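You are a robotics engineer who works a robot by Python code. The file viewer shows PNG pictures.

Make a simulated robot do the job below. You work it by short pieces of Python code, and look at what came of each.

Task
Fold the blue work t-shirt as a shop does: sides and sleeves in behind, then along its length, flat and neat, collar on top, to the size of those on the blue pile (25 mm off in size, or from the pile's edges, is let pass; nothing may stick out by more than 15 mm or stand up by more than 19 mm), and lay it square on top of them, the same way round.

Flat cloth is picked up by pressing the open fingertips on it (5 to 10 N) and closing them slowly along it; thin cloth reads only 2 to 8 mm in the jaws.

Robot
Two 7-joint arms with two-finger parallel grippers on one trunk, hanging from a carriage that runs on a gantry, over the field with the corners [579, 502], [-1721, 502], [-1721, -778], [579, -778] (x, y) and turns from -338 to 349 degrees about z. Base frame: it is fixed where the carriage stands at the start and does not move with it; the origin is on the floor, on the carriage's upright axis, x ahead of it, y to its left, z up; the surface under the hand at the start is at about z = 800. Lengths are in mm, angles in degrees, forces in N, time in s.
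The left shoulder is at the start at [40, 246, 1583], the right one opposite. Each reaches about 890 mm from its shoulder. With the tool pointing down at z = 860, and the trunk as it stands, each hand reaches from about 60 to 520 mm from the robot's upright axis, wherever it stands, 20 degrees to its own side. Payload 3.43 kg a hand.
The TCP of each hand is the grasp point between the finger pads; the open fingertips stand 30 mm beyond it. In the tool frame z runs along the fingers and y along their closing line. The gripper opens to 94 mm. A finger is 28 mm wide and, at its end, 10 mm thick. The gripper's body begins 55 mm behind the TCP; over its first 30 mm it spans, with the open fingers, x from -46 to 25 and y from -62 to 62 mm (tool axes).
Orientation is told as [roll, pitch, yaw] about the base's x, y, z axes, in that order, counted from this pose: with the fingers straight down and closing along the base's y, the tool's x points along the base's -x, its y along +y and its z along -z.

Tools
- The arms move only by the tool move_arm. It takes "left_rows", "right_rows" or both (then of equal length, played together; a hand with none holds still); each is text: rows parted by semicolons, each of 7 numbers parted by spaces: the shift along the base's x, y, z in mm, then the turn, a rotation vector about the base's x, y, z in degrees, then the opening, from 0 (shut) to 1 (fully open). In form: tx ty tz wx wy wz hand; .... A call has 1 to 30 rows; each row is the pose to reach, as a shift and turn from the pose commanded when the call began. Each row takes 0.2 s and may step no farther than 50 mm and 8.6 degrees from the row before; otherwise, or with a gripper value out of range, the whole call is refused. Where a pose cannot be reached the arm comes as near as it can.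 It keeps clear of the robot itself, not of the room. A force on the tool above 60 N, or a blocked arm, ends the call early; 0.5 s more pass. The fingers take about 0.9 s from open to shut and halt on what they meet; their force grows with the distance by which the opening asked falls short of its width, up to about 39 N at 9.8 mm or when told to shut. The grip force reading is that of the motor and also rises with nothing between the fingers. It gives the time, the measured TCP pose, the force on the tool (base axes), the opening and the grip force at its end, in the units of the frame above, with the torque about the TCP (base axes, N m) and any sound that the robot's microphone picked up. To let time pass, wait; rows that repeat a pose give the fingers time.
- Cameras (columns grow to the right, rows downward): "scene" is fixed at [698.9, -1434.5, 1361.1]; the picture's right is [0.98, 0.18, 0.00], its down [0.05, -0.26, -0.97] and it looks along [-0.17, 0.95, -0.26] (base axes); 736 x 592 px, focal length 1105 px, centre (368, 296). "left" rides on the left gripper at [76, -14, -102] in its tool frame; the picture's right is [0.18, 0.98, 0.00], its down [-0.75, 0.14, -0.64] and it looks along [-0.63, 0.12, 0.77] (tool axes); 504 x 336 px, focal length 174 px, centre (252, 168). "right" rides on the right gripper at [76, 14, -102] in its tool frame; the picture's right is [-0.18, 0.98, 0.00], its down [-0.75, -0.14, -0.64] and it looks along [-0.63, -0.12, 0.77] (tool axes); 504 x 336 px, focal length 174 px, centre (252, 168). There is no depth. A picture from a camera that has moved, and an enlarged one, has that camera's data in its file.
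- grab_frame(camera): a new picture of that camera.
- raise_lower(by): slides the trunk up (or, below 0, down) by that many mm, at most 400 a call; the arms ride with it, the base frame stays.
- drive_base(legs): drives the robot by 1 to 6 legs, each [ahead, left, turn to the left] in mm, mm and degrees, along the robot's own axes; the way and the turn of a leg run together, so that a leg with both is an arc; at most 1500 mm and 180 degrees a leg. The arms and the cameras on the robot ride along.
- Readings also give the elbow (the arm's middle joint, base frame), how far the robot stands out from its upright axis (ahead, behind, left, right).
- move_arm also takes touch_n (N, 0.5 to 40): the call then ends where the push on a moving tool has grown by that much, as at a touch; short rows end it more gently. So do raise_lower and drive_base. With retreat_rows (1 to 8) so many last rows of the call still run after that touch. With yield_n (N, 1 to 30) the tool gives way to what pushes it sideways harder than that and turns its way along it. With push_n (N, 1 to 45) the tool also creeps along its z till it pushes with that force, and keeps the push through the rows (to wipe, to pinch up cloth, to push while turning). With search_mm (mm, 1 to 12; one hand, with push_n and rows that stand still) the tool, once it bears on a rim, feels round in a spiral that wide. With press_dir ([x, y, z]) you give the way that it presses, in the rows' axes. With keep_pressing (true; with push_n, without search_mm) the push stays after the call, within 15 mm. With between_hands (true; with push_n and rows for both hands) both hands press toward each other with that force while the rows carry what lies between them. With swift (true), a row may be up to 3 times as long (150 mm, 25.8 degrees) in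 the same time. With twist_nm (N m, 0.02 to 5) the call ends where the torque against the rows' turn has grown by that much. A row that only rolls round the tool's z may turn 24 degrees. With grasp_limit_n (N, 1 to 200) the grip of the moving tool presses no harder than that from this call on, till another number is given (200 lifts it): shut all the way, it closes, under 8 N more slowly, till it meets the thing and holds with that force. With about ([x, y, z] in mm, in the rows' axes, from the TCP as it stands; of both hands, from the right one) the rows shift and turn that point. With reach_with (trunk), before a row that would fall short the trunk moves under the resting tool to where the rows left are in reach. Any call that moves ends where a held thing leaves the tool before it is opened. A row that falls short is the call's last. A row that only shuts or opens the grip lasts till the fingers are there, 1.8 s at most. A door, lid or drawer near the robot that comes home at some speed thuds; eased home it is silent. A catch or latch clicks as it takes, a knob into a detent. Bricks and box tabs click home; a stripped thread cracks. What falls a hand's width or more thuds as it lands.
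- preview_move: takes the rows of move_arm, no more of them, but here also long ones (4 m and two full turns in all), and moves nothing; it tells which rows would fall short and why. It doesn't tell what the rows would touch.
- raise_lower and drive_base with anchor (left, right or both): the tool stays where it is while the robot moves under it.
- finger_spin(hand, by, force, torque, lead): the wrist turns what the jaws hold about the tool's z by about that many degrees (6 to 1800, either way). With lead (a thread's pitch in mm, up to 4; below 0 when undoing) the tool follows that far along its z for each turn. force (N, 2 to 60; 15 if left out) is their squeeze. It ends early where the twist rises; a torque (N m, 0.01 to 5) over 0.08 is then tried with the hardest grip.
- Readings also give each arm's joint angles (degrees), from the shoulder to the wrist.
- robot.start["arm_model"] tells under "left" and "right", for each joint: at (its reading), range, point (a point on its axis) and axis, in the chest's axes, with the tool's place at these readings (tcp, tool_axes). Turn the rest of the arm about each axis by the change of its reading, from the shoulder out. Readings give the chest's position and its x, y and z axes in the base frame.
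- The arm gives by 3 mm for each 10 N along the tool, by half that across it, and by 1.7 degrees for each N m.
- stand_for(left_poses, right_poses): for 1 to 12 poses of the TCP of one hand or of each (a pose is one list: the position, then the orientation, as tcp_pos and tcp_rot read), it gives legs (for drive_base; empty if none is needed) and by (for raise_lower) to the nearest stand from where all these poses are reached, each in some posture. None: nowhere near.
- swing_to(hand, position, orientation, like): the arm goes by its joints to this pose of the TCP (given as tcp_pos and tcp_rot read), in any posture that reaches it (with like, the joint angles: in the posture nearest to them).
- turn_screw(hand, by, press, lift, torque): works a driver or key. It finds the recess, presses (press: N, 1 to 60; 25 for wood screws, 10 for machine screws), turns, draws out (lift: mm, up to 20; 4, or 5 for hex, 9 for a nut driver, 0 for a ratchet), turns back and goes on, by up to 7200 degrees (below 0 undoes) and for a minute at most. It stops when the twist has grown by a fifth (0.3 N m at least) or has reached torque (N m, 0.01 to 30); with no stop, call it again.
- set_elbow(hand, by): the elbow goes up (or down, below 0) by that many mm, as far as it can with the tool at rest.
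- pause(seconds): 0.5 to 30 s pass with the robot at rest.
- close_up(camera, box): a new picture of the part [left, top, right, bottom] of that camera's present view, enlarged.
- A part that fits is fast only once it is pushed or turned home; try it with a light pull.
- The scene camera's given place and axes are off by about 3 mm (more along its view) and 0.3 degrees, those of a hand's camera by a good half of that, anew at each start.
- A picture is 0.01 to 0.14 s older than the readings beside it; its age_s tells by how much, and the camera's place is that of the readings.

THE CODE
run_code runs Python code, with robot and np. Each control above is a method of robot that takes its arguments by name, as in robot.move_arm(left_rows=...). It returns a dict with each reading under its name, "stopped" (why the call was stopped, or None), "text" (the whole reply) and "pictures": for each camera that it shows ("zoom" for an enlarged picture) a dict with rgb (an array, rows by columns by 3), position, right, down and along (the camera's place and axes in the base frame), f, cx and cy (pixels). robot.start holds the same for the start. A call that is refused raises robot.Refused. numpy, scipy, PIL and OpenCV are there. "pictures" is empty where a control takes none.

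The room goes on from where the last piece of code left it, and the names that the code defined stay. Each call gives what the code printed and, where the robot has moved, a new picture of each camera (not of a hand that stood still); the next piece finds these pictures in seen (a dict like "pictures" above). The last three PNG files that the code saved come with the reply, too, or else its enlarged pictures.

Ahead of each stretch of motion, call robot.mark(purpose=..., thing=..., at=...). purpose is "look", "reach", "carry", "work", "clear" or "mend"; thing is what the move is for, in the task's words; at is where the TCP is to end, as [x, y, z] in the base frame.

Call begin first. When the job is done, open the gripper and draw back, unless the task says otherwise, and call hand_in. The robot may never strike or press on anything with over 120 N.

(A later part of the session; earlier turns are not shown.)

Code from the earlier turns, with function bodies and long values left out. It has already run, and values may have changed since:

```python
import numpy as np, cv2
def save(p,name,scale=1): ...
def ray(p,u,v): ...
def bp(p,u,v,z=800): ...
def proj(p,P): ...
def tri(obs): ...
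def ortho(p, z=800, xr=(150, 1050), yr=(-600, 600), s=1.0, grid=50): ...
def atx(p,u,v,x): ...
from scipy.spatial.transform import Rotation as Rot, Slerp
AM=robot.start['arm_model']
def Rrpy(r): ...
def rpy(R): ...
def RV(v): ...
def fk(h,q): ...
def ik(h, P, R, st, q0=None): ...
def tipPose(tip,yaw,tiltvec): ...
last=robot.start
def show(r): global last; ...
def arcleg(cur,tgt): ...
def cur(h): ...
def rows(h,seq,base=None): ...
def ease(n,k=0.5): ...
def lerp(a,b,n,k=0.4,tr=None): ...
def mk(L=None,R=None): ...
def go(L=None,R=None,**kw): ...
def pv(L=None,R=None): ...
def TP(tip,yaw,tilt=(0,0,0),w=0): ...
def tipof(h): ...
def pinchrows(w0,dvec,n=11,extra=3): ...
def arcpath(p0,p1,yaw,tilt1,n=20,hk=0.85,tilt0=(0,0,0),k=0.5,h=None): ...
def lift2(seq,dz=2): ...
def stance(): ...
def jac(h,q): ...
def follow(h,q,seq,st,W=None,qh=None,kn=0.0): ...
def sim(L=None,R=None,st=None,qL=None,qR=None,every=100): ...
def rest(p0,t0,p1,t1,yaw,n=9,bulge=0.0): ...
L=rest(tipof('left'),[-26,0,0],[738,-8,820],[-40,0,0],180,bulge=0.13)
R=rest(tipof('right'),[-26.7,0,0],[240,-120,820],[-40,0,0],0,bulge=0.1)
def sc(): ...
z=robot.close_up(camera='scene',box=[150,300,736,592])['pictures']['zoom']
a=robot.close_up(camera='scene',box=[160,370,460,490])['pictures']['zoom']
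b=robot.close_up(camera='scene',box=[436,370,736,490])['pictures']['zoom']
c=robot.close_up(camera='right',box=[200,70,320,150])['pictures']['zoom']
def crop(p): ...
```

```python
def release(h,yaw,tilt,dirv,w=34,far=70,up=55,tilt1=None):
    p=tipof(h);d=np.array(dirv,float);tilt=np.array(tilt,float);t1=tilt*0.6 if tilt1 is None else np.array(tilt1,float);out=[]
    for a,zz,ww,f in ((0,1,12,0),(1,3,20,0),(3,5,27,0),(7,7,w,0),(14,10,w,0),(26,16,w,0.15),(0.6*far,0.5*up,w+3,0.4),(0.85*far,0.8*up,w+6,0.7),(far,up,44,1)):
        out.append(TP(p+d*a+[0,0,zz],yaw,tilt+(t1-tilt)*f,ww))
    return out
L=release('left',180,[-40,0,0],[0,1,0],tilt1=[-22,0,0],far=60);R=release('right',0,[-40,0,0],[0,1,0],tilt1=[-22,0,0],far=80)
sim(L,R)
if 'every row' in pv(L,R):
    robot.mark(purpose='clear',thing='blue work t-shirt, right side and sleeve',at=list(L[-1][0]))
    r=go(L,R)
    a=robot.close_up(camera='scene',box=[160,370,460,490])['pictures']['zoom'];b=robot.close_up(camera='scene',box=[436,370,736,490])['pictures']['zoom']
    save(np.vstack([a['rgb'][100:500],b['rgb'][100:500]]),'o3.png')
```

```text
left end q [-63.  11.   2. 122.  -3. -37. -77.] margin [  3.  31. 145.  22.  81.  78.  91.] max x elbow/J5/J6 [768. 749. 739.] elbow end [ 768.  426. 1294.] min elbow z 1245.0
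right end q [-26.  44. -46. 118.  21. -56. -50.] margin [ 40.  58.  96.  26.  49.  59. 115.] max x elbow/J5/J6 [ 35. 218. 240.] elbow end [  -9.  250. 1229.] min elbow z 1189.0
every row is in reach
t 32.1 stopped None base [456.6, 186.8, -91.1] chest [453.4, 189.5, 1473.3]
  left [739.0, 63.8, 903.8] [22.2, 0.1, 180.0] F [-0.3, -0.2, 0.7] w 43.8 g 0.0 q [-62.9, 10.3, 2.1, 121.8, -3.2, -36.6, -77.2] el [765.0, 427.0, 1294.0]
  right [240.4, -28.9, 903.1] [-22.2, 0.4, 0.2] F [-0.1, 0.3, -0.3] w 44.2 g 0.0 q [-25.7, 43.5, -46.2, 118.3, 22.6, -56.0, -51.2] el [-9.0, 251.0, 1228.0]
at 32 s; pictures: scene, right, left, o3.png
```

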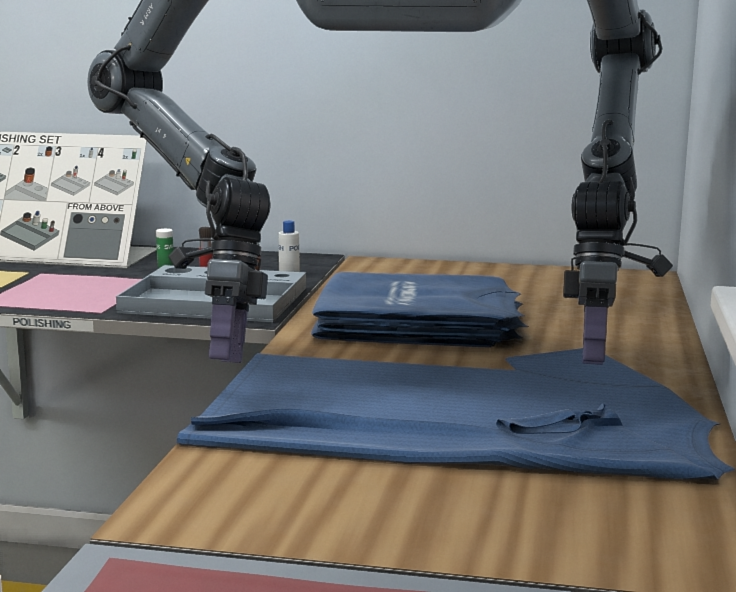

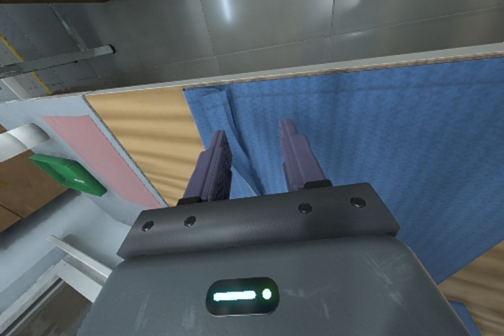

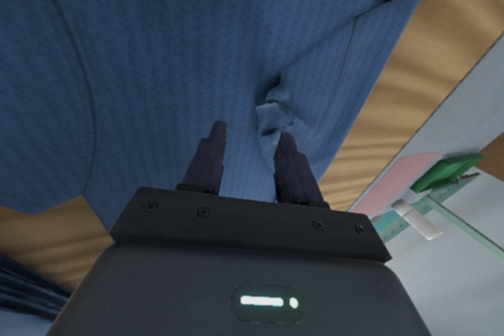

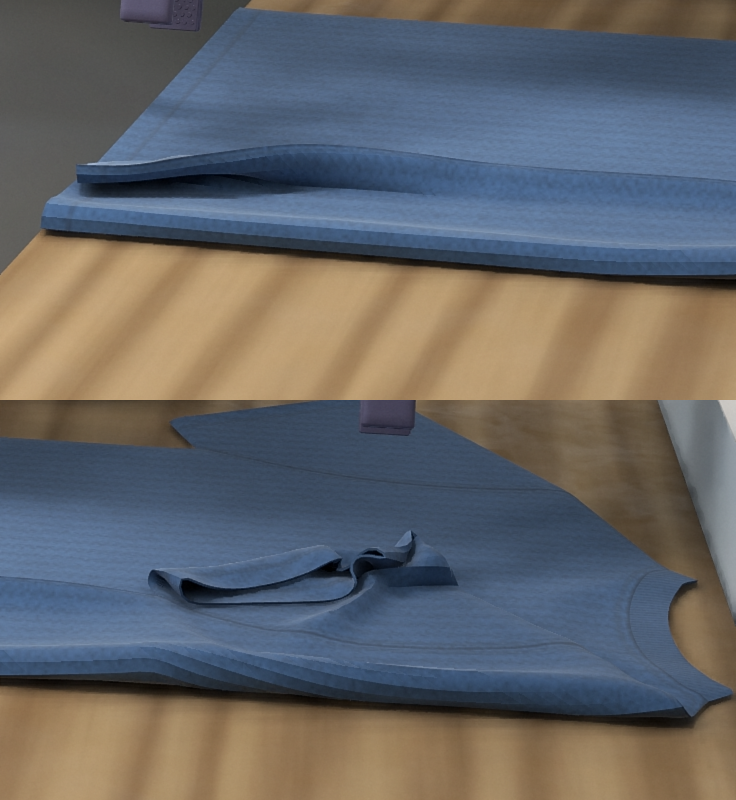

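```python
import time; time.sleep(2.5)
a=robot.close_up(camera='scene',box=[165,385,315,465])['pictures']['zoom'];b=robot.close_up(camera='scene',box=[485,385,635,465])['pictures']['zoom']
c=robot.close_up(camera='right',box=[160,75,330,205])['pictures']['zoom'];d=robot.close_up(camera='left',box=[190,60,370,200])['pictures']['zoom']
save(np.vstack([a['rgb'][50:550],b['rgb'][50:550]]),'o1.png')
save(np.hstack([cv2.resize(c['rgb'],None,fx=1.5,fy=1.5),cv2.resize(d['rgb'],None,fx=1.5,fy=1.5)]),'o2.png')
gl=robot.grab_frame(camera='left')['pictures']['left'];gr=robot.grab_frame(camera='right')['pictures']['right']
save(np.hstack([ortho(gl,812,xr=(550,900),yr=(-220,100),s=2),ortho(gr,812,xr=(180,530),yr=(-220,100),s=2)]),'o3.png')
```

```text
at 32 s; pictures: o1.png, o2.png, o3.png
```

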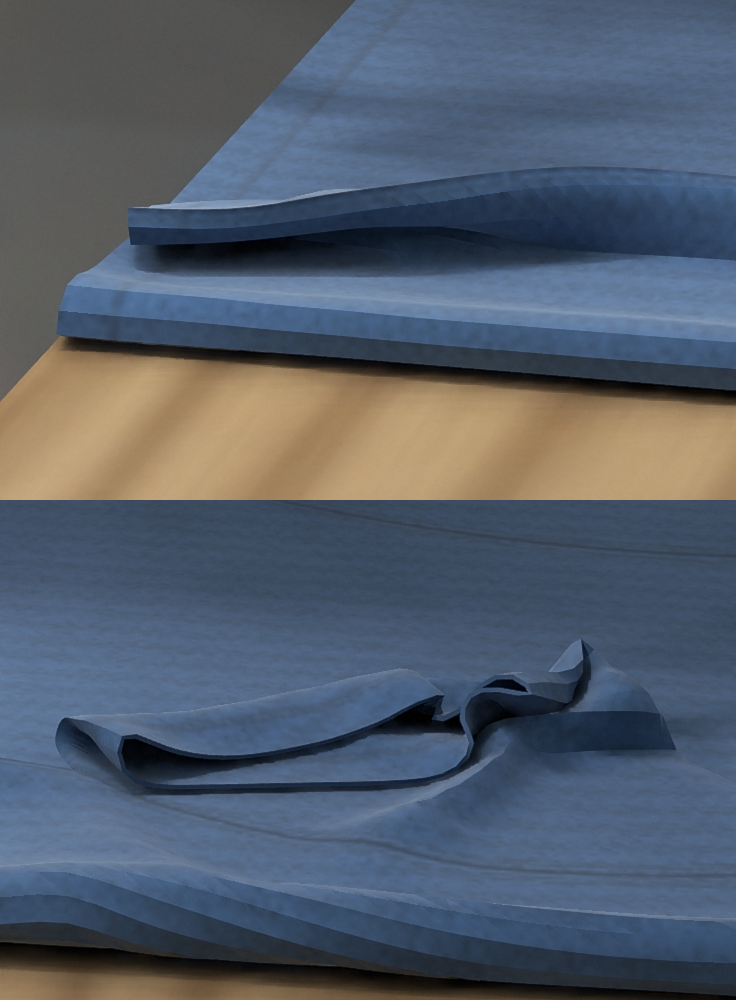

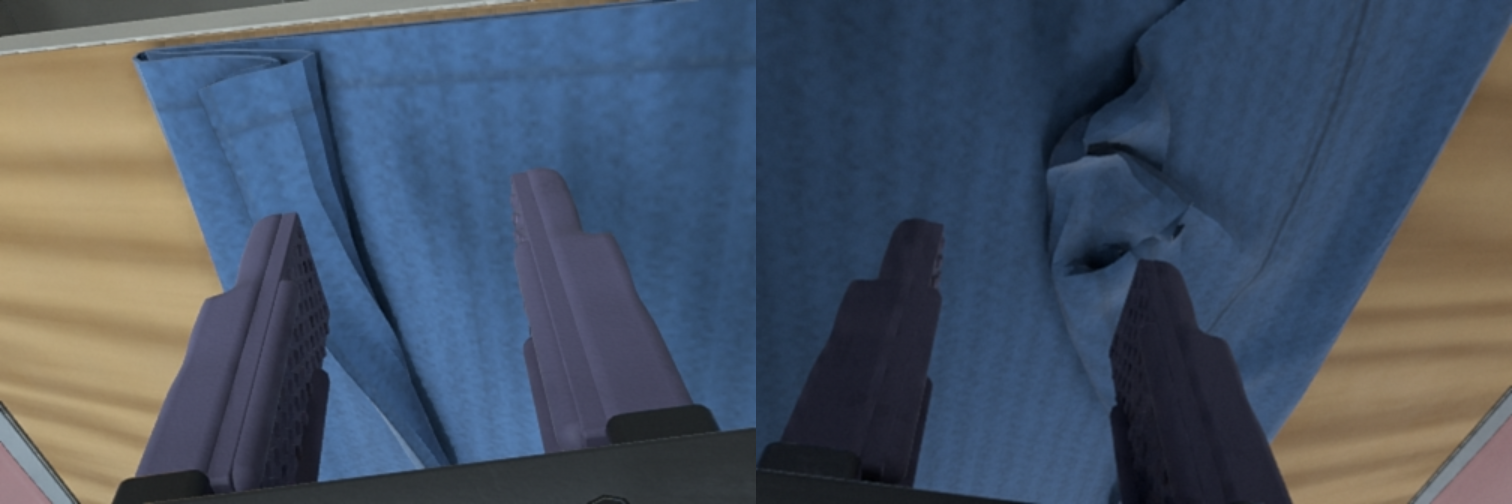

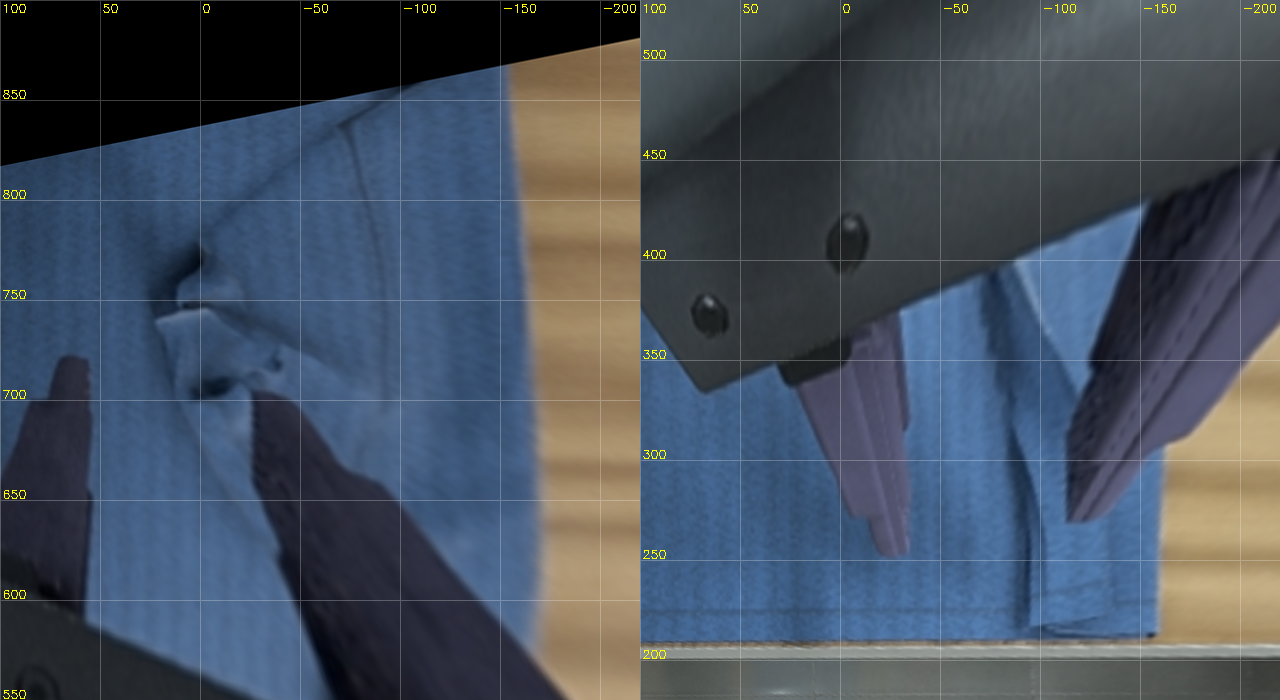

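```python
print('hem tail corner',tri([(a,130,275),(c,133,60)]))
print('hem fold',tri([(a,60,360),(c,91,40)]))
for z in (810,815,820,825):
    print(z,'cuff edge',[bp(b,u,v-450,z).round()[:2] for u,v in ((122,740),(135,786),(300,786),(460,776),(520,752),(672,748))],' hem',[bp(a,u,v+50,z).round()[:2] for u,v in ((130,244),(300,236),(440,225))])
print('sleeve tip',tri([(b,582,190),(d,(1048-756)/1.5,170/1.5)]))
print('sleeve fold corner',tri([(b,672,297),(d,(1135-756)/1.5,45/1.5)]), tri([(b,660,263),(d,(1167-756)/1.5,168/1.5)]))
```

```text
hem tail corner (array([ 221.11820626, -128.15063851,  821.33820564]), [array([-0.6,  0.2]), array([0.3, 0.4])])
hem fold (array([ 213.39103955, -160.71036244,  809.32721746]), [array([2.6, 0.1]), array([-0.9, -1.2])])
810 cuff edge [array([636., -34.]), array([641., -67.]), array([685., -59.]), array([727., -44.]), array([743., -23.]), array([784., -13.])]  hem [array([ 216., -114.]), array([ 260., -100.]), array([295., -85.])]
815 cuff edge [array([636., -47.]), array([642., -79.]), array([685., -71.]), array([726., -57.]), array([742., -36.]), array([783., -26.])]  hem [array([ 220., -126.]), array([ 264., -112.]), array([299., -97.])]
820 cuff edge [array([637., -59.]), array([642., -92.]), array([685., -84.]), array([726., -69.]), array([742., -49.]), array([782., -39.])]  hem [array([ 225., -138.]), array([ 268., -124.]), array([ 303., -110.])]
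825 cuff edge [array([637., -72.]), array([ 643., -104.]), array([685., -96.]), array([726., -82.]), array([742., -62.]), array([781., -52.])]  hem [array([ 229., -150.]), array([ 272., -136.]), array([ 306., -122.])]
sleeve tip (array([753.18793992,  29.65261557, 826.47782382]), [array([-23.4,  -9.9]), array([  3.3, -16.3])])
sleeve fold corner (array([781.21335797,  -1.9311974 , 806.54428014]), [array([-11.3,  -2.5]), array([ 2.1, -7.4])]) (array([764.29428942, -13.3832558 , 825.25717392]), [array([-57.2, -21.5]), array([ 10.3, -35.7])])
at 32 s; pictures: none, as the robot has not moved
```

```python
from scipy.interpolate import PchipInterpolator
def spl(h,keys,start=None):
    # keys: (row index, tip xyz, yaw, tilt vec, opening); start is the present pose
    P,R,w=start or cur(h); idx=[0]+[k[0] for k in keys]
    poses=[(P,R,w)]+[TP(k[1],k[2],k[3],k[4]) for k in keys]
    tips=np.array([p+30*r[:,2] for p,r,_ in poses]);ws=np.array([x[2] for x in poses])
    n=np.arange(1,idx[-1]+1);T=PchipInterpolator(idx,tips)(n);Wd=PchipInterpolator(idx,ws)(n)
    Rs=Slerp(idx,Rot.from_matrix([r for _,r,_ in poses]))(n).as_matrix()
    return [(t-30*r[:,2],r,float(x)) for t,r,x in zip(T,Rs,Wd)]
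L=spl('left',[(5,[714,-78,846],180,[5,0,0],0),(8,[714,-88,812],180,[8,0,0],0),(10,[713,-72,809.5],180,[8,0,0],0),(20,[703,62,809.5],180,[8,0,0],0),(23,[705,90,845],180,[5,0,0],0)])
R=spl('right',[(5,[262,-144,846],0,[5,0,0],0),(8,[262,-149,814],0,[8,0,0],0),(10,[260,-140,811],0,[8,0,0],0),(20,[243,-52,810],0,[8,0,0],0),(23,[243,-28,845],0,[5,0,0],0)])
sim(L,R)
def zz(box,name=None):
    return robot.close_up(camera='scene',box=box)['pictures']['zoom']
if 'every row' in pv(L,R):
    robot.mark(purpose='mend',thing='turned-back cuff and hem corner of the t-shirt',at=list(L[-1][0]))
    r=go(L,R)
    a=zz([160,370,460,490]);b=zz([436,350,736,490])
    save(np.vstack([a['rgb'][100:500],b['rgb'][100:500]]),'o3.png')
```

```text
left end q [-50.   9.   1. 117. -20. -71. -64.] margin [ 12.  22. 138.  23.  57.  29.  98.] max x elbow/J5/J6 [767. 748. 731.] elbow end [ 755.  382. 1235.] min elbow z 1142.0
right end q [-27.   6.  -3. 107. -42. -83. -44.] margin [ 39.  24. 112.  28.  42.  27. 125.] max x elbow/J5/J6 [201. 209. 262.] elbow end [ 174.  279. 1159.] min elbow z 1133.0
every row is in reach
t 37.1 stopped None base [456.6, 186.8, -91.1] chest [453.4, 189.3, 1473.7]
  left [704.5, 86.4, 874.4] [-5.1, 0.1, -179.7] F [0.7, 0.8, 1.8] w 0.0 g 30.4 q [-49.9, 9.2, 0.3, 117.1, -20.9, -70.8, -62.6] el [757.0, 380.0, 1235.0]
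  right [243.5, -31.3, 875.2] [4.9, 0.0, -0.4] F [-0.6, 1.0, -0.8] w 0.0 g 30.3 q [-27.0, 6.2, -2.8, 107.1, -41.3, -83.1, -44.5] el [174.0, 279.0, 1159.0]
at 37 s; pictures: scene, right, left, o3.png
```

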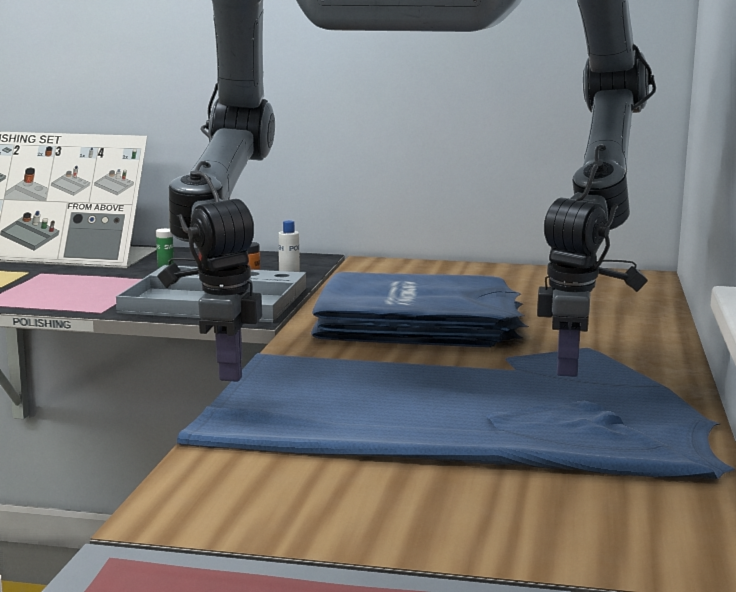

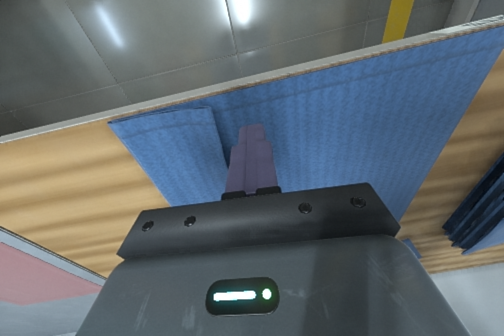

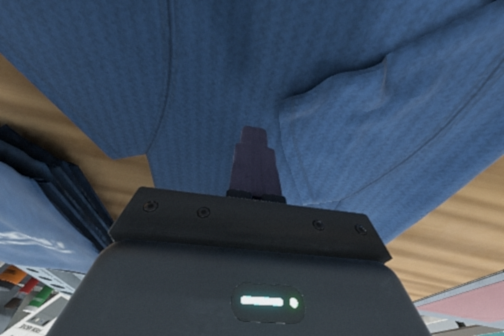

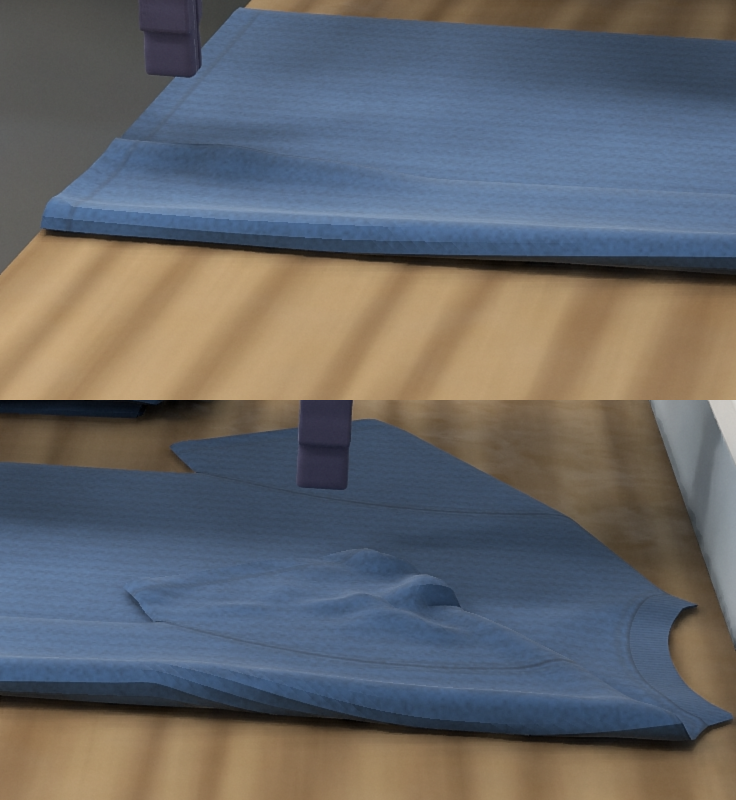

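```python
z=zz([150,300,736,592])
save(ortho(z,804,xr=(150,950),yr=(-300,420),s=1.2),'o1.png')
save(ortho(seen['left'],806,xr=(300,900),yr=(-300,420),s=1.2),'o2.png');save(ortho(seen['right'],805,xr=(150,500),yr=(-300,420),s=1.5),'o3.png')
```

```text
at 37 s; pictures: o1.png, o2.png, o3.png
```

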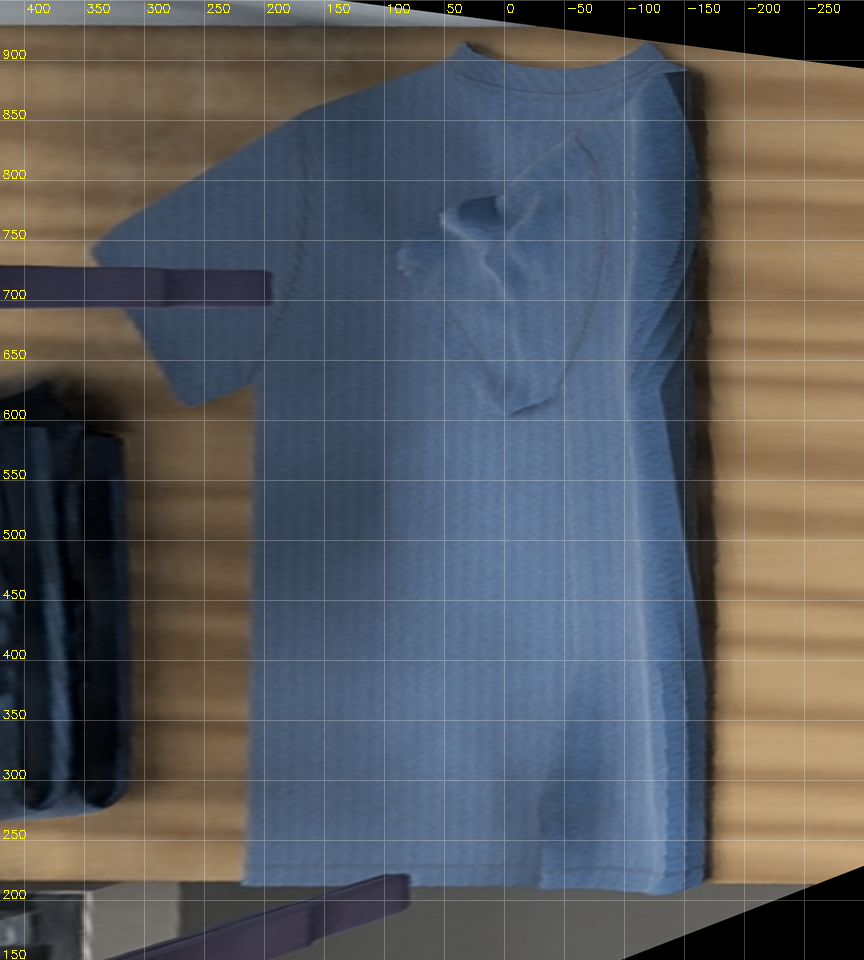

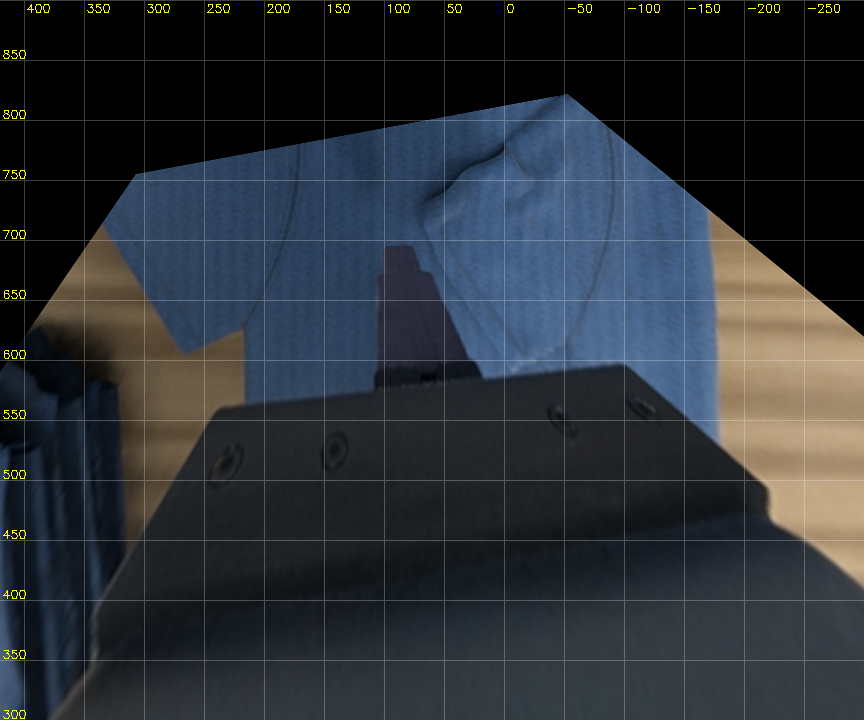

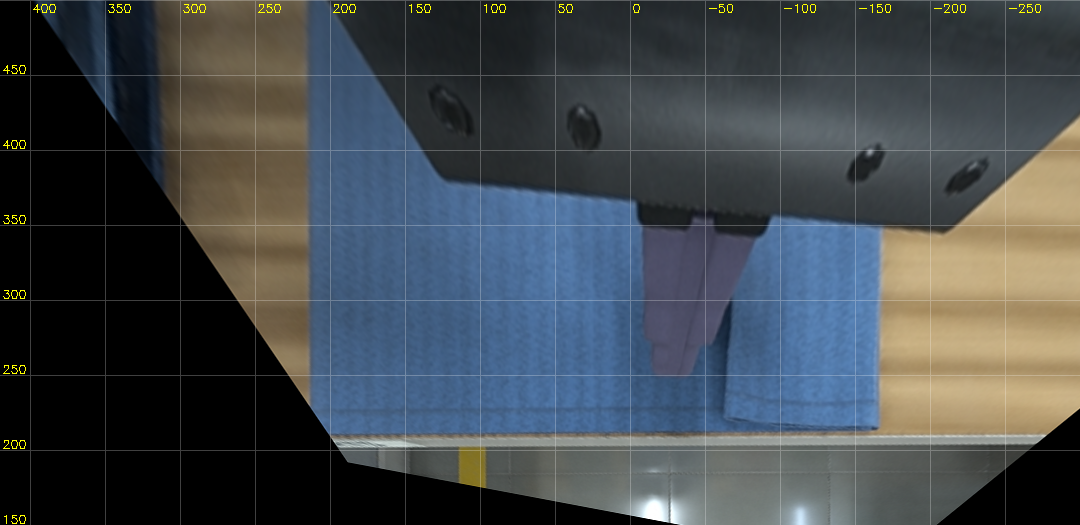

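```python
st=stance();st2=[st[0]-15,st[1]+219,st[2],st[3]]
def shifted(h,d):
    P,R,w=cur(h);return (P+np.array(d),R,w)
A=spl('left',[(5,[738,305,812],180,[0,0,0],40),(6,[738,305,802],180,[0,0,0],40)],start=shifted('left',[-15,219,0]))+arcpath([738,288,802],[738,-45,824],180,[15,0,0])+[TP([720,20,824],180,[-8,0,0]),TP([710,-40,814],180,[-8,0,0]),TP([710,-120,814],180,[-8,0,0])]
B=spl('right',[(5,[240,188,812],0,[0,0,0],36),(6,[240,188,802],0,[0,0,0],36)],start=shifted('right',[-15,219,0]))+arcpath([240,172,802],[240,80,820],0,[15,0,0])+[TP([250,100,824],0,[-8,0,0]),TP([250,50,814],0,[-8,0,0]),TP([240,0,814],0,[-8,0,0])]
sim(A,B,st2)
```

```text
left end q [ 17.  12.  -8.  59. -29. -63. -57.] margin [ 16.  -1. 109.  21.  26.   2.  94.] max x elbow/J5/J6 [763. 776. 738.] elbow end [ 747.  238. 1164.] min elbow z 1141.0
right end q [  0.  15. -20.  83. -30. -67. -41.] margin [ 39.  20. 123.  37.  40.  20. 121.] max x elbow/J5/J6 [208. 194. 250.] elbow end [ 116.  343. 1143.] min elbow z 1134.0
at 37 s; pictures: none, as the robot has not moved
```

```python
def plan2(dx,dy,dz,tl):
    s=[st[0]+dx,st[1]+dy,st[2],st[3]+dz]
    A=spl('left',[(5,[738,305,812],180,[0,0,0],40),(6,[738,305,802],180,[0,0,0],40)],start=shifted('left',[dx,dy,dz]))+arcpath([738,288,802],[738,-45,824],180,[tl,0,0],n=12)+[TP([720,20,824],180,[-8,0,0]),TP([710,-40,814],180,[-8,0,0]),TP([710,-120,814],180,[-8,0,0])]
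    o=follow('left',last['left_joint angles'],A,s);print(dx,dy,dz,tl)
    for i in (5,8,11,14,17,20): print('   ',o[i][0].round(),o[i][1][3].round())
plan2(-15,219,0,15);plan2(0,219,0,0);plan2(15,219,0,8);plan2(15,200,0,8)
```

```text
-15 219 0 15
    [-49.  11.   5. 108. -21. -57. -67.] [ 754.  594. 1233.]
    [-37. -11.  28. 120. -55. -81. -63.] [ 637.  546. 1190.]
    [  -8.  -22.   36.  117.  -54. -111.  -76.] [ 576.  387. 1152.]
    [   9.   -5.   24.   83.  -49. -106.  -63.] [ 668.  282. 1144.]
    [ 20.   7.   8.  52. -40. -87. -59.] [ 729.  219. 1169.]
    [ 17.  12.  -9.  58. -30. -62. -55.] [ 750.  236. 1165.]
0 219 0 0
    [-49.  12.   1. 109. -17. -58. -66.] [ 776.  593. 1234.]
    [-43.  -3.  18. 122. -44. -76. -62.] [ 691.  575. 1207.]
    [ -16.  -21.   31.  122.  -51. -101.  -74.] [ 596.  429. 1156.]
    [  0.  -3.  19.  94. -46. -94. -62.] [ 689.  335. 1135.]
    [  7.   9.   3.  71. -37. -77. -58.] [ 750.  290. 1146.]
    [ 16.  10.  -8.  59. -26. -64. -58.] [ 753.  239. 1162.]
15 219 0 8
    [-49.  14.  -3. 109. -13. -58. -65.] [ 798.  591. 1234.]
    [-43.  -3.  14. 122. -39. -78. -64.] [ 706.  575. 1207.]
    [ -17.  -17.   23.  120.  -41. -105.  -76.] [ 628.  435. 1152.]
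    [   3.   -4.   16.   91.  -37. -100.  -68.] [ 698.  318. 1137.]
    [ 12.   5.   5.  65. -31. -85. -64.] [ 743.  261. 1151.]
    [ 16.   8.  -8.  60. -22. -65. -61.] [ 757.  242. 1159.]
15 200 0 8
    [-52.  15.  -4. 110. -11. -56. -65.] [ 804.  581. 1246.]
    [-47.  -1.  13. 124. -38. -76. -61.] [ 721.  572. 1220.]
    [ -20.  -19.   25.  123.  -44. -104.  -76.] [ 618.  429. 1158.]
    [   0.   -5.   17.   94.  -40. -101.  -66.] [ 690.  315. 1136.]
    [  9.   4.   6.  69. -34. -85. -62.] [ 742.  261. 1145.]
    [ 12.   9.  -8.  65. -24. -66. -59.] [ 762.  242. 1153.]
at 37 s; pictures: none, as the robot has not moved
```

```python
b0=last['robot x, y, heading']
robot.mark(purpose='reach',thing='blue work t-shirt, left sleeve and hem corner',at=[738,305,832])
show(robot.drive_base(legs=[arcleg(b0,[b0[0]+10,b0[1]+219,b0[2]])]))
L=spl('left',[(5,[738,305,818],180,[0,0,0],40)]);R=spl('right',[(5,[240,187,818],0,[0,0,0],36)])
sim(L,R)
r=go(L,R)
save(ortho(r['pictures']['left'],803,xr=(600,850),yr=(180,420),s=2.5),'o1.png');save(ortho(r['pictures']['right'],803,xr=(180,350),yr=(60,300),s=2.5),'o2.png')
```

```text
t 39.1 stopped None base [466.3, 408.6, -90.7] chest [462.9, 409.1, 1473.8]
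  left [714.2, 306.3, 874.3] [-5.2, 0.0, -179.6] F [-0.2, 0.8, 1.0] w 0.0 g 29.9 q [-49.9, 9.0, 0.4, 117.0, -21.1, -70.9, -62.6] el [765.0, 600.0, 1234.0]
  right [253.4, 188.3, 874.7] [5.0, 0.0, -0.4] F [-0.6, -0.5, 0.1] w 0.0 g 30.3 q [-26.9, 6.1, -2.8, 107.0, -41.3, -83.0, -44.5] el [183.0, 498.0, 1159.0]
left end q [-50.  13.  -0. 112. -17. -60. -64.] margin [ 16.  33. 147.  28.  64.  46. 108.] max x elbow/J5/J6 [790. 767. 738.] elbow end [ 790.  599. 1240.] min elbow z 1235.0
right end q [-27.  17. -12. 104. -32. -71. -41.] margin [ 39.  31. 135.  38.  44.  34. 129.] max x elbow/J5/J6 [170. 195. 251.] elbow end [ 122.  493. 1170.] min elbow z 1161.0
t 40.5 stopped None base [466.4, 409.0, -90.7] chest [462.9, 409.5, 1473.8]
  left [738.6, 305.5, 847.9] [-0.1, 0.0, 180.0] F [-0.9, -0.5, 2.5] w 40.0 g 0.0 q [-50.4, 13.5, -0.1, 112.2, -17.1, -60.0, -63.7] el [791.0, 599.0, 1240.0]
  right [239.7, 187.7, 847.9] [0.1, 0.3, 0.1] F [0.7, -0.6, 1.3] w 35.6 g 0.1 q [-26.5, 17.8, -12.1, 104.1, -32.1, -71.5, -41.2] el [121.0, 492.0, 1170.0]
Traceback (most recent call last):
  File "code25", line 8, in <module>
    save(ortho(r['pictures']['left'],803,xr=(600,850),yr=(180,420),s=2.5),'o1.png');save(ortho(r['pictures']['right'],803,xr=(180,350),yr=(60,300),s=2.5),'o2.png')
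               ~~~~~~~~~~~~~^^^^^^^^
KeyError: 'left'
at 41 s; pictures: scene, right, left
```

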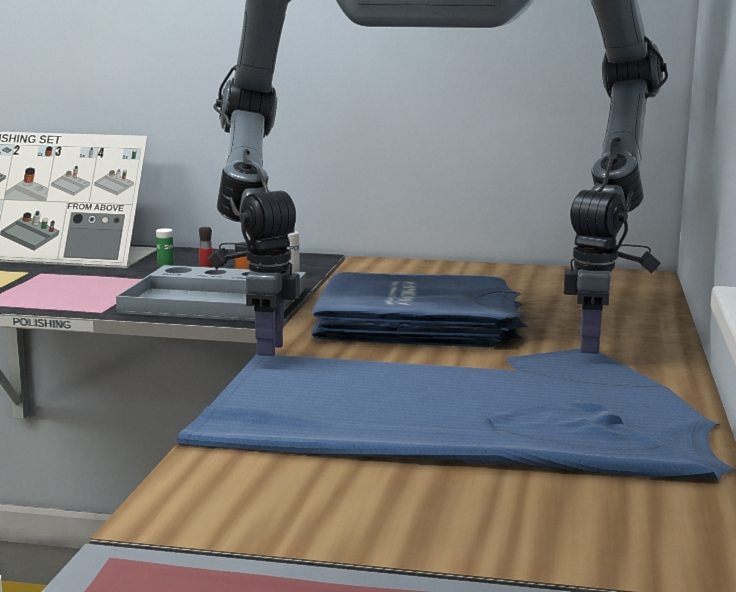

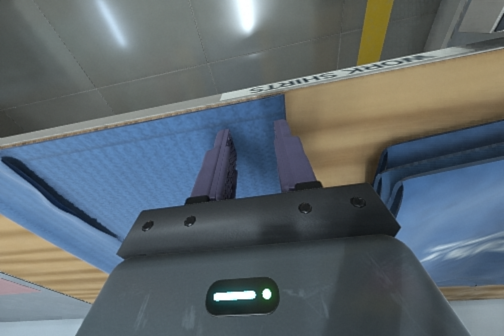

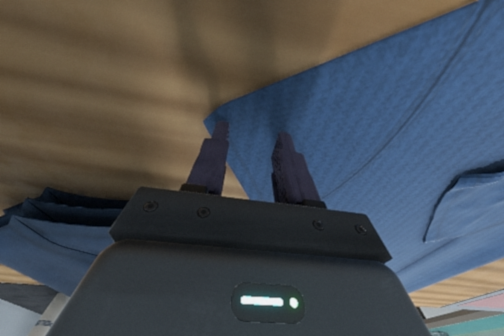

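```python
save(ortho(seen['left'],803,xr=(600,850),yr=(180,420),s=2.5),'o1.png');save(ortho(seen['right'],803,xr=(180,350),yr=(60,300),s=2.5),'o2.png')
c=robot.close_up(camera='right',box=[0,110,180,280])['pictures']['zoom'];save(c,'o3.png',1.6)
pileR=seen['right'];pileL=seen['left']
```

```text
at 41 s; pictures: o1.png, o2.png, o3.png
```

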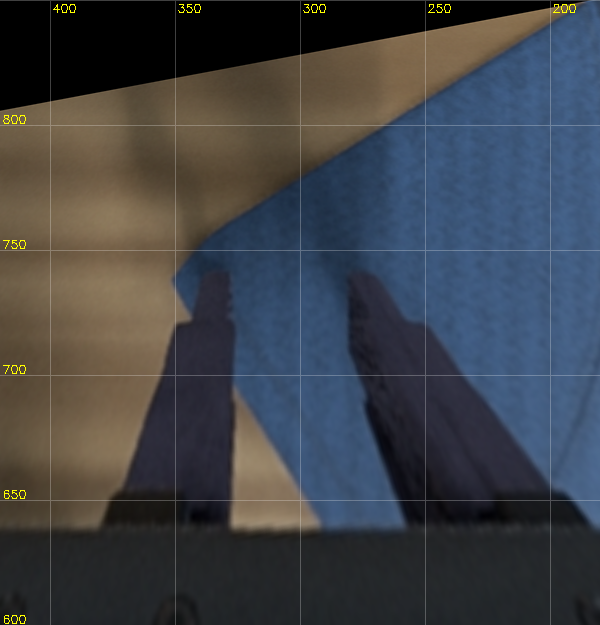

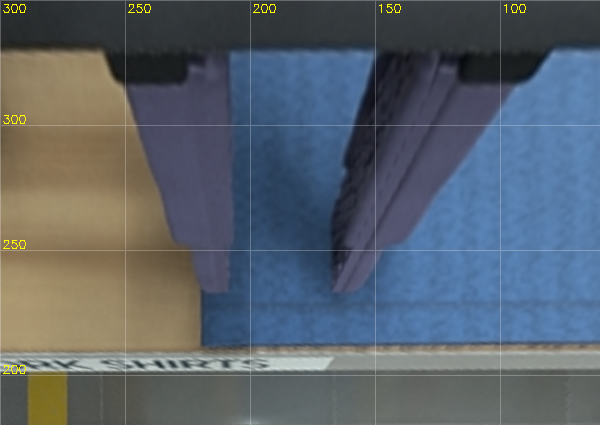

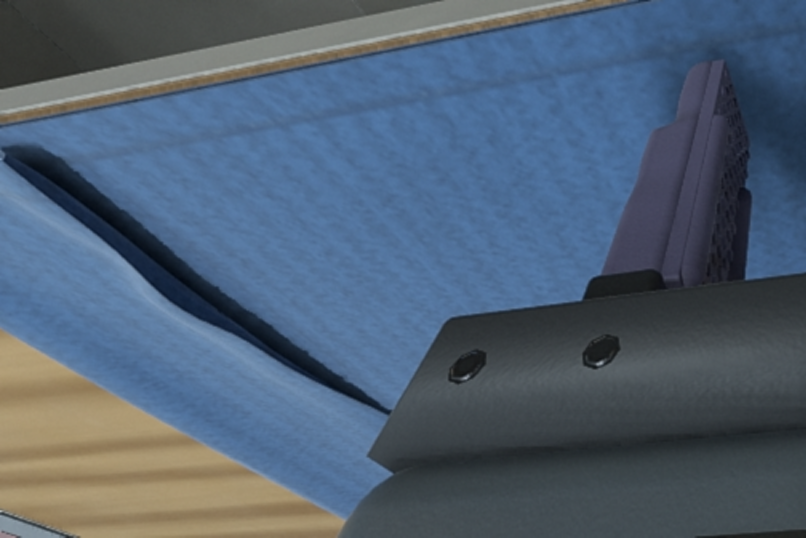

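```python
robot.mark(purpose='reach',thing='blue work t-shirt, left sleeve and hem corner',at=[735,290,832])
L=[TP([735,306,z],180,w=40) for z in (811,806,804,804,804,804)];R=[TP([238,190,z],0,w=36) for z in (811,806,804,804,804,804)]
r=go(L,R,push_n=7)
if min(r['left_ft_force'][2],r['right_ft_force'][2])>4.5 and max(r['left_tcp_pos'][2],r['right_tcp_pos'][2])<834:
    r=show(robot.move_arm(left_rows=pinchrows(40,[0,-1,0],n=9,extra=1),right_rows=pinchrows(36,[0,-1,0],n=9,extra=1),push_n=7))
    a=robot.close_up(camera='left',box=[170,70,350,190]);b=robot.close_up(camera='right',box=[170,70,350,190])
```

```text
t 42.0 stopped None base [466.4, 409.0, -90.7] chest [462.8, 409.7, 1474.0]
  left [733.9, 306.6, 835.0] [-0.1, 0.0, 179.9] F [-0.8, -1.0, 3.1] w 40.0 g 0.1 q [-49.2, 14.2, -2.4, 109.7, -14.4, -58.7, -64.5] el [794.0, 593.0, 1235.0]
  right [238.2, 190.4, 831.8] [0.0, -0.2, 0.1] F [-1.0, 1.0, 9.1] w 35.2 g 0.0 q [-25.7, 19.2, -14.1, 101.1, -29.9, -68.3, -41.5] el [114.0, 487.0, 1170.0]
at 42 s; pictures: scene, right, left
```

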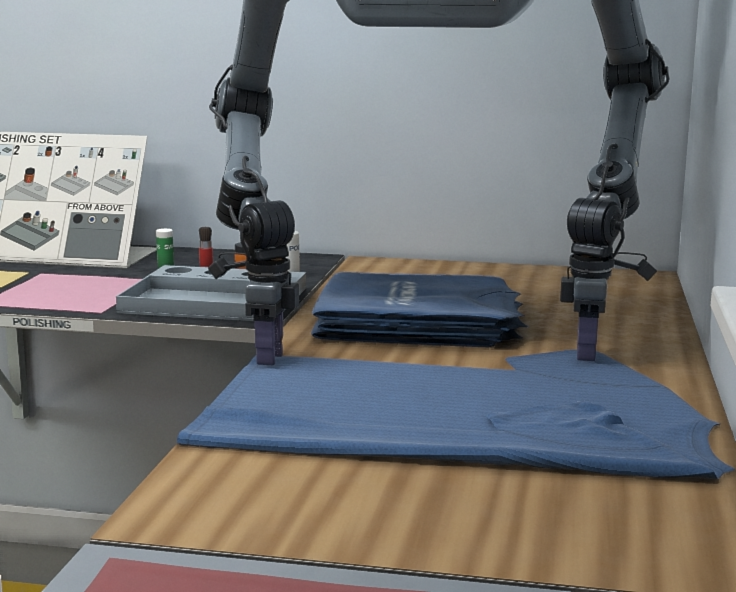

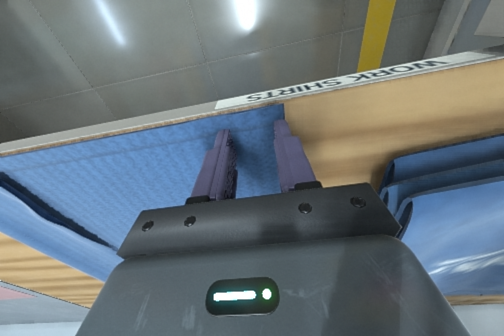

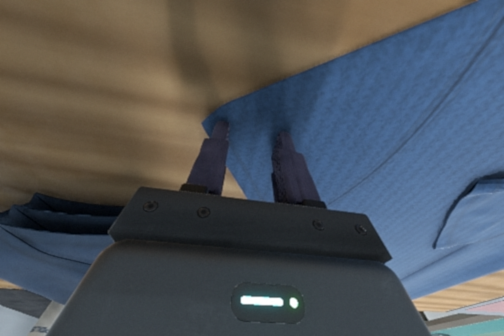

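```python
r=show(robot.move_arm(left_rows='; '.join(['0 0 -3 0 0 0 %.4f'%(40/94)]*3),right_rows='; '.join(['0 0 0 0 0 0 %.4f'%(36/94)]*3),push_n=7))
if min(r['left_ft_force'][2],r['right_ft_force'][2])>5 and max(r['left_tcp_pos'][2],r['right_tcp_pos'][2])<834:
    r=show(robot.move_arm(left_rows=pinchrows(40,[0,-1,0],n=9,extra=1),right_rows=pinchrows(36,[0,-1,0],n=9,extra=1),push_n=7))
    a=robot.close_up(camera='left',box=[170,70,350,190]);b=robot.close_up(camera='right',box=[170,70,350,190])
```

```text
t 42.9 stopped None base [466.3, 409.0, -90.7] chest [462.9, 409.6, 1473.9]
  left [734.0, 305.9, 832.6] [-0.1, 0.0, 180.0] F [-0.9, -0.7, 6.1] w 40.0 g 0.0 q [-48.9, 14.2, -2.5, 109.2, -14.3, -58.5, -64.5] el [794.0, 592.0, 1234.0]
  right [238.3, 190.4, 831.9] [0.0, -0.2, 0.1] F [-1.4, 0.7, 6.6] w 35.4 g 0.1 q [-25.7, 19.1, -14.0, 101.1, -30.0, -68.3, -41.5] el [114.0, 487.0, 1170.0]
t 49.8 stopped None base [466.4, 409.0, -90.7] chest [462.9, 409.9, 1473.9]
  left [734.7, 290.1, 832.6] [-0.2, 0.0, 179.9] F [-0.4, 0.7, 6.4] w 5.0 g 7.7 q [-46.5, 13.6, -1.6, 108.6, -16.6, -60.2, -63.6] el [790.0, 582.0, 1224.0]
  right [238.1, 175.8, 831.9] [0.0, 0.0, 0.0] F [0.3, 3.4, 6.9] w 4.0 g 38.8 q [-23.6, 18.0, -13.3, 99.7, -31.3, -69.3, -41.6] el [120.0, 477.0, 1164.0]
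at 50 s; pictures: scene, right, left, 067_zoom.png, 068_zoom.png
```

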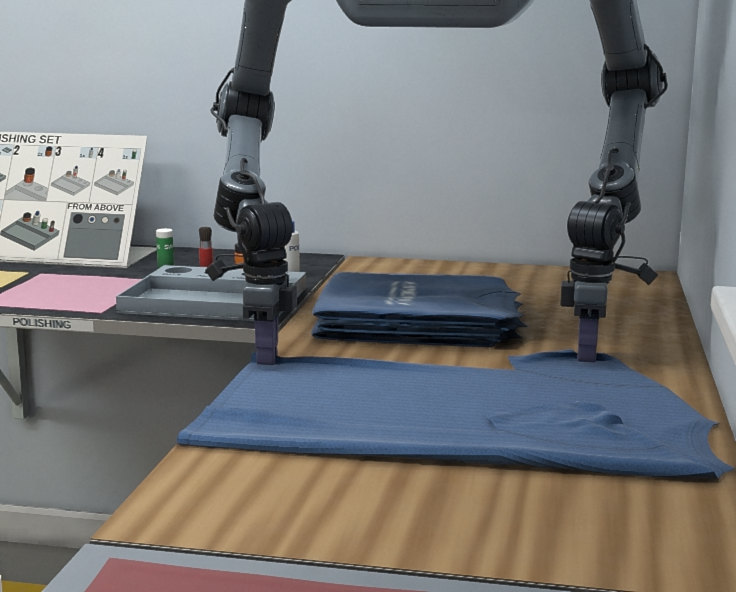

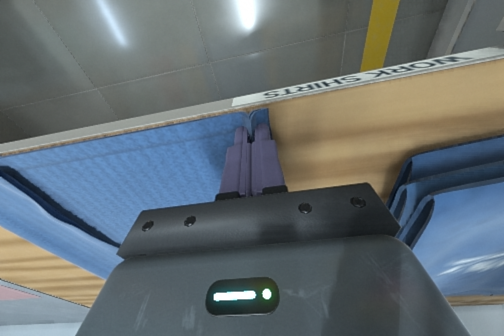

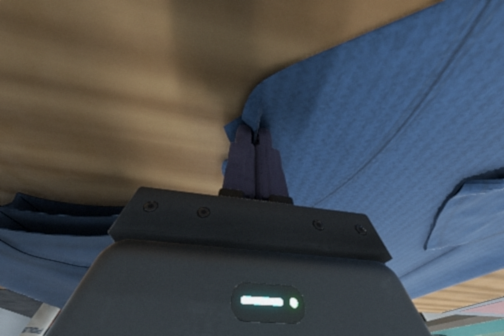

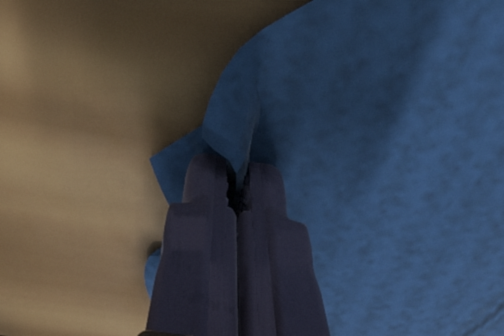

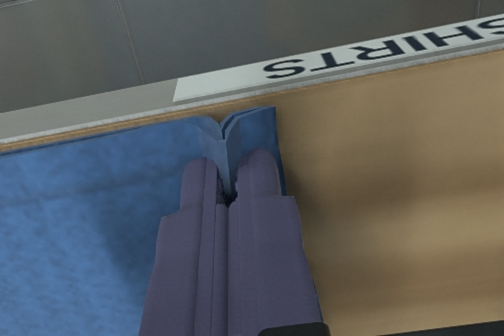

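```python
def arcpath(p0,p1,yaw,tilt1,n=18,hk=0.8,tilt0=(0,0,0),k=0.5,h=None,lin=0.5,tp=1.0):
    p0=np.array(p0,float);p1=np.array(p1,float);r=np.linalg.norm((p1-p0)[:2])/2;out=[]
    H=hk*r if h is None else h
    for t in ease(n,k):
        s=(1-lin)*(0.5-0.5*np.cos(np.pi*t))+lin*t
        p=p0+(p1-p0)*s; p[2]+=H*np.sin(np.pi*t)
        out.append(TP(p,yaw,np.array(tilt0)+(np.array(tilt1)-np.array(tilt0))*t**tp,0))
    return out
L=lift2(arcpath(tipof('left'),[735,-12,827],180,[15,0,0],tp=2.5));R=lift2(arcpath(tipof('right'),[238,88,818],0,[25,0,0],tp=1.5))
sim(L,R)
if 'every row' in pv(L,R):
    robot.mark(purpose='work',thing='blue work t-shirt, left side and sleeve',at=list(L[-1][0]))
    r=go(L,R); print(tipof('left'),tipof('right'))
    a=zz([160,340,460,490]);b=zz([436,340,736,490])
    save(np.vstack([a['rgb'][100:500],b['rgb'][100:500]]),'o3.png')
    gl=robot.grab_frame(camera='left')['pictures']['left'];gr=robot.grab_frame(camera='right')['pictures']['right']
    save(np.hstack([ortho(gl,812,xr=(550,900),yr=(-180,180),s=2),ortho(gr,809,xr=(180,530),yr=(-180,180),s=2)]),'o2.png')
```

```text
left end q [ 12.   3.   9.  65. -33. -93. -66.] margin [ 19.   7. 124.  20.  39.  12.  98.] max x elbow/J5/J6 [787. 771. 735.] elbow end [ 727.  267. 1149.] min elbow z 1135.0
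right end q [   4.   -4.   10.   71.  -43. -102.  -55.] margin [ 42.  18. 135.  42.  36.  13. 117.] max x elbow/J5/J6 [241. 194. 238.] elbow end [ 233.  320. 1138.] min elbow z 1135.0
every row is in reach
t 54.5 stopped None base [466.4, 409.0, -90.7] chest [463.0, 409.6, 1474.0]
  left [734.8, -20.2, 856.3] [-14.6, 0.3, 179.9] F [0.1, 1.4, 2.8] w 4.8 g 6.2 q [10.1, 2.0, 5.9, 67.7, -16.4, -92.5, -79.0] el [722.0, 276.0, 1146.0]
  right [237.8, 74.8, 845.3] [24.8, -0.3, -0.2] F [0.6, -1.1, 0.5] w 4.0 g 38.8 q [4.0, -3.7, 9.9, 70.5, -43.4, -101.5, -54.8] el [232.0, 319.0, 1138.0]
[734.96520479 -12.63819607 827.26912284] [237.98651666  87.38298807 818.06704895]
at 55 s; pictures: scene, right, left, o3.png, o2.png
```

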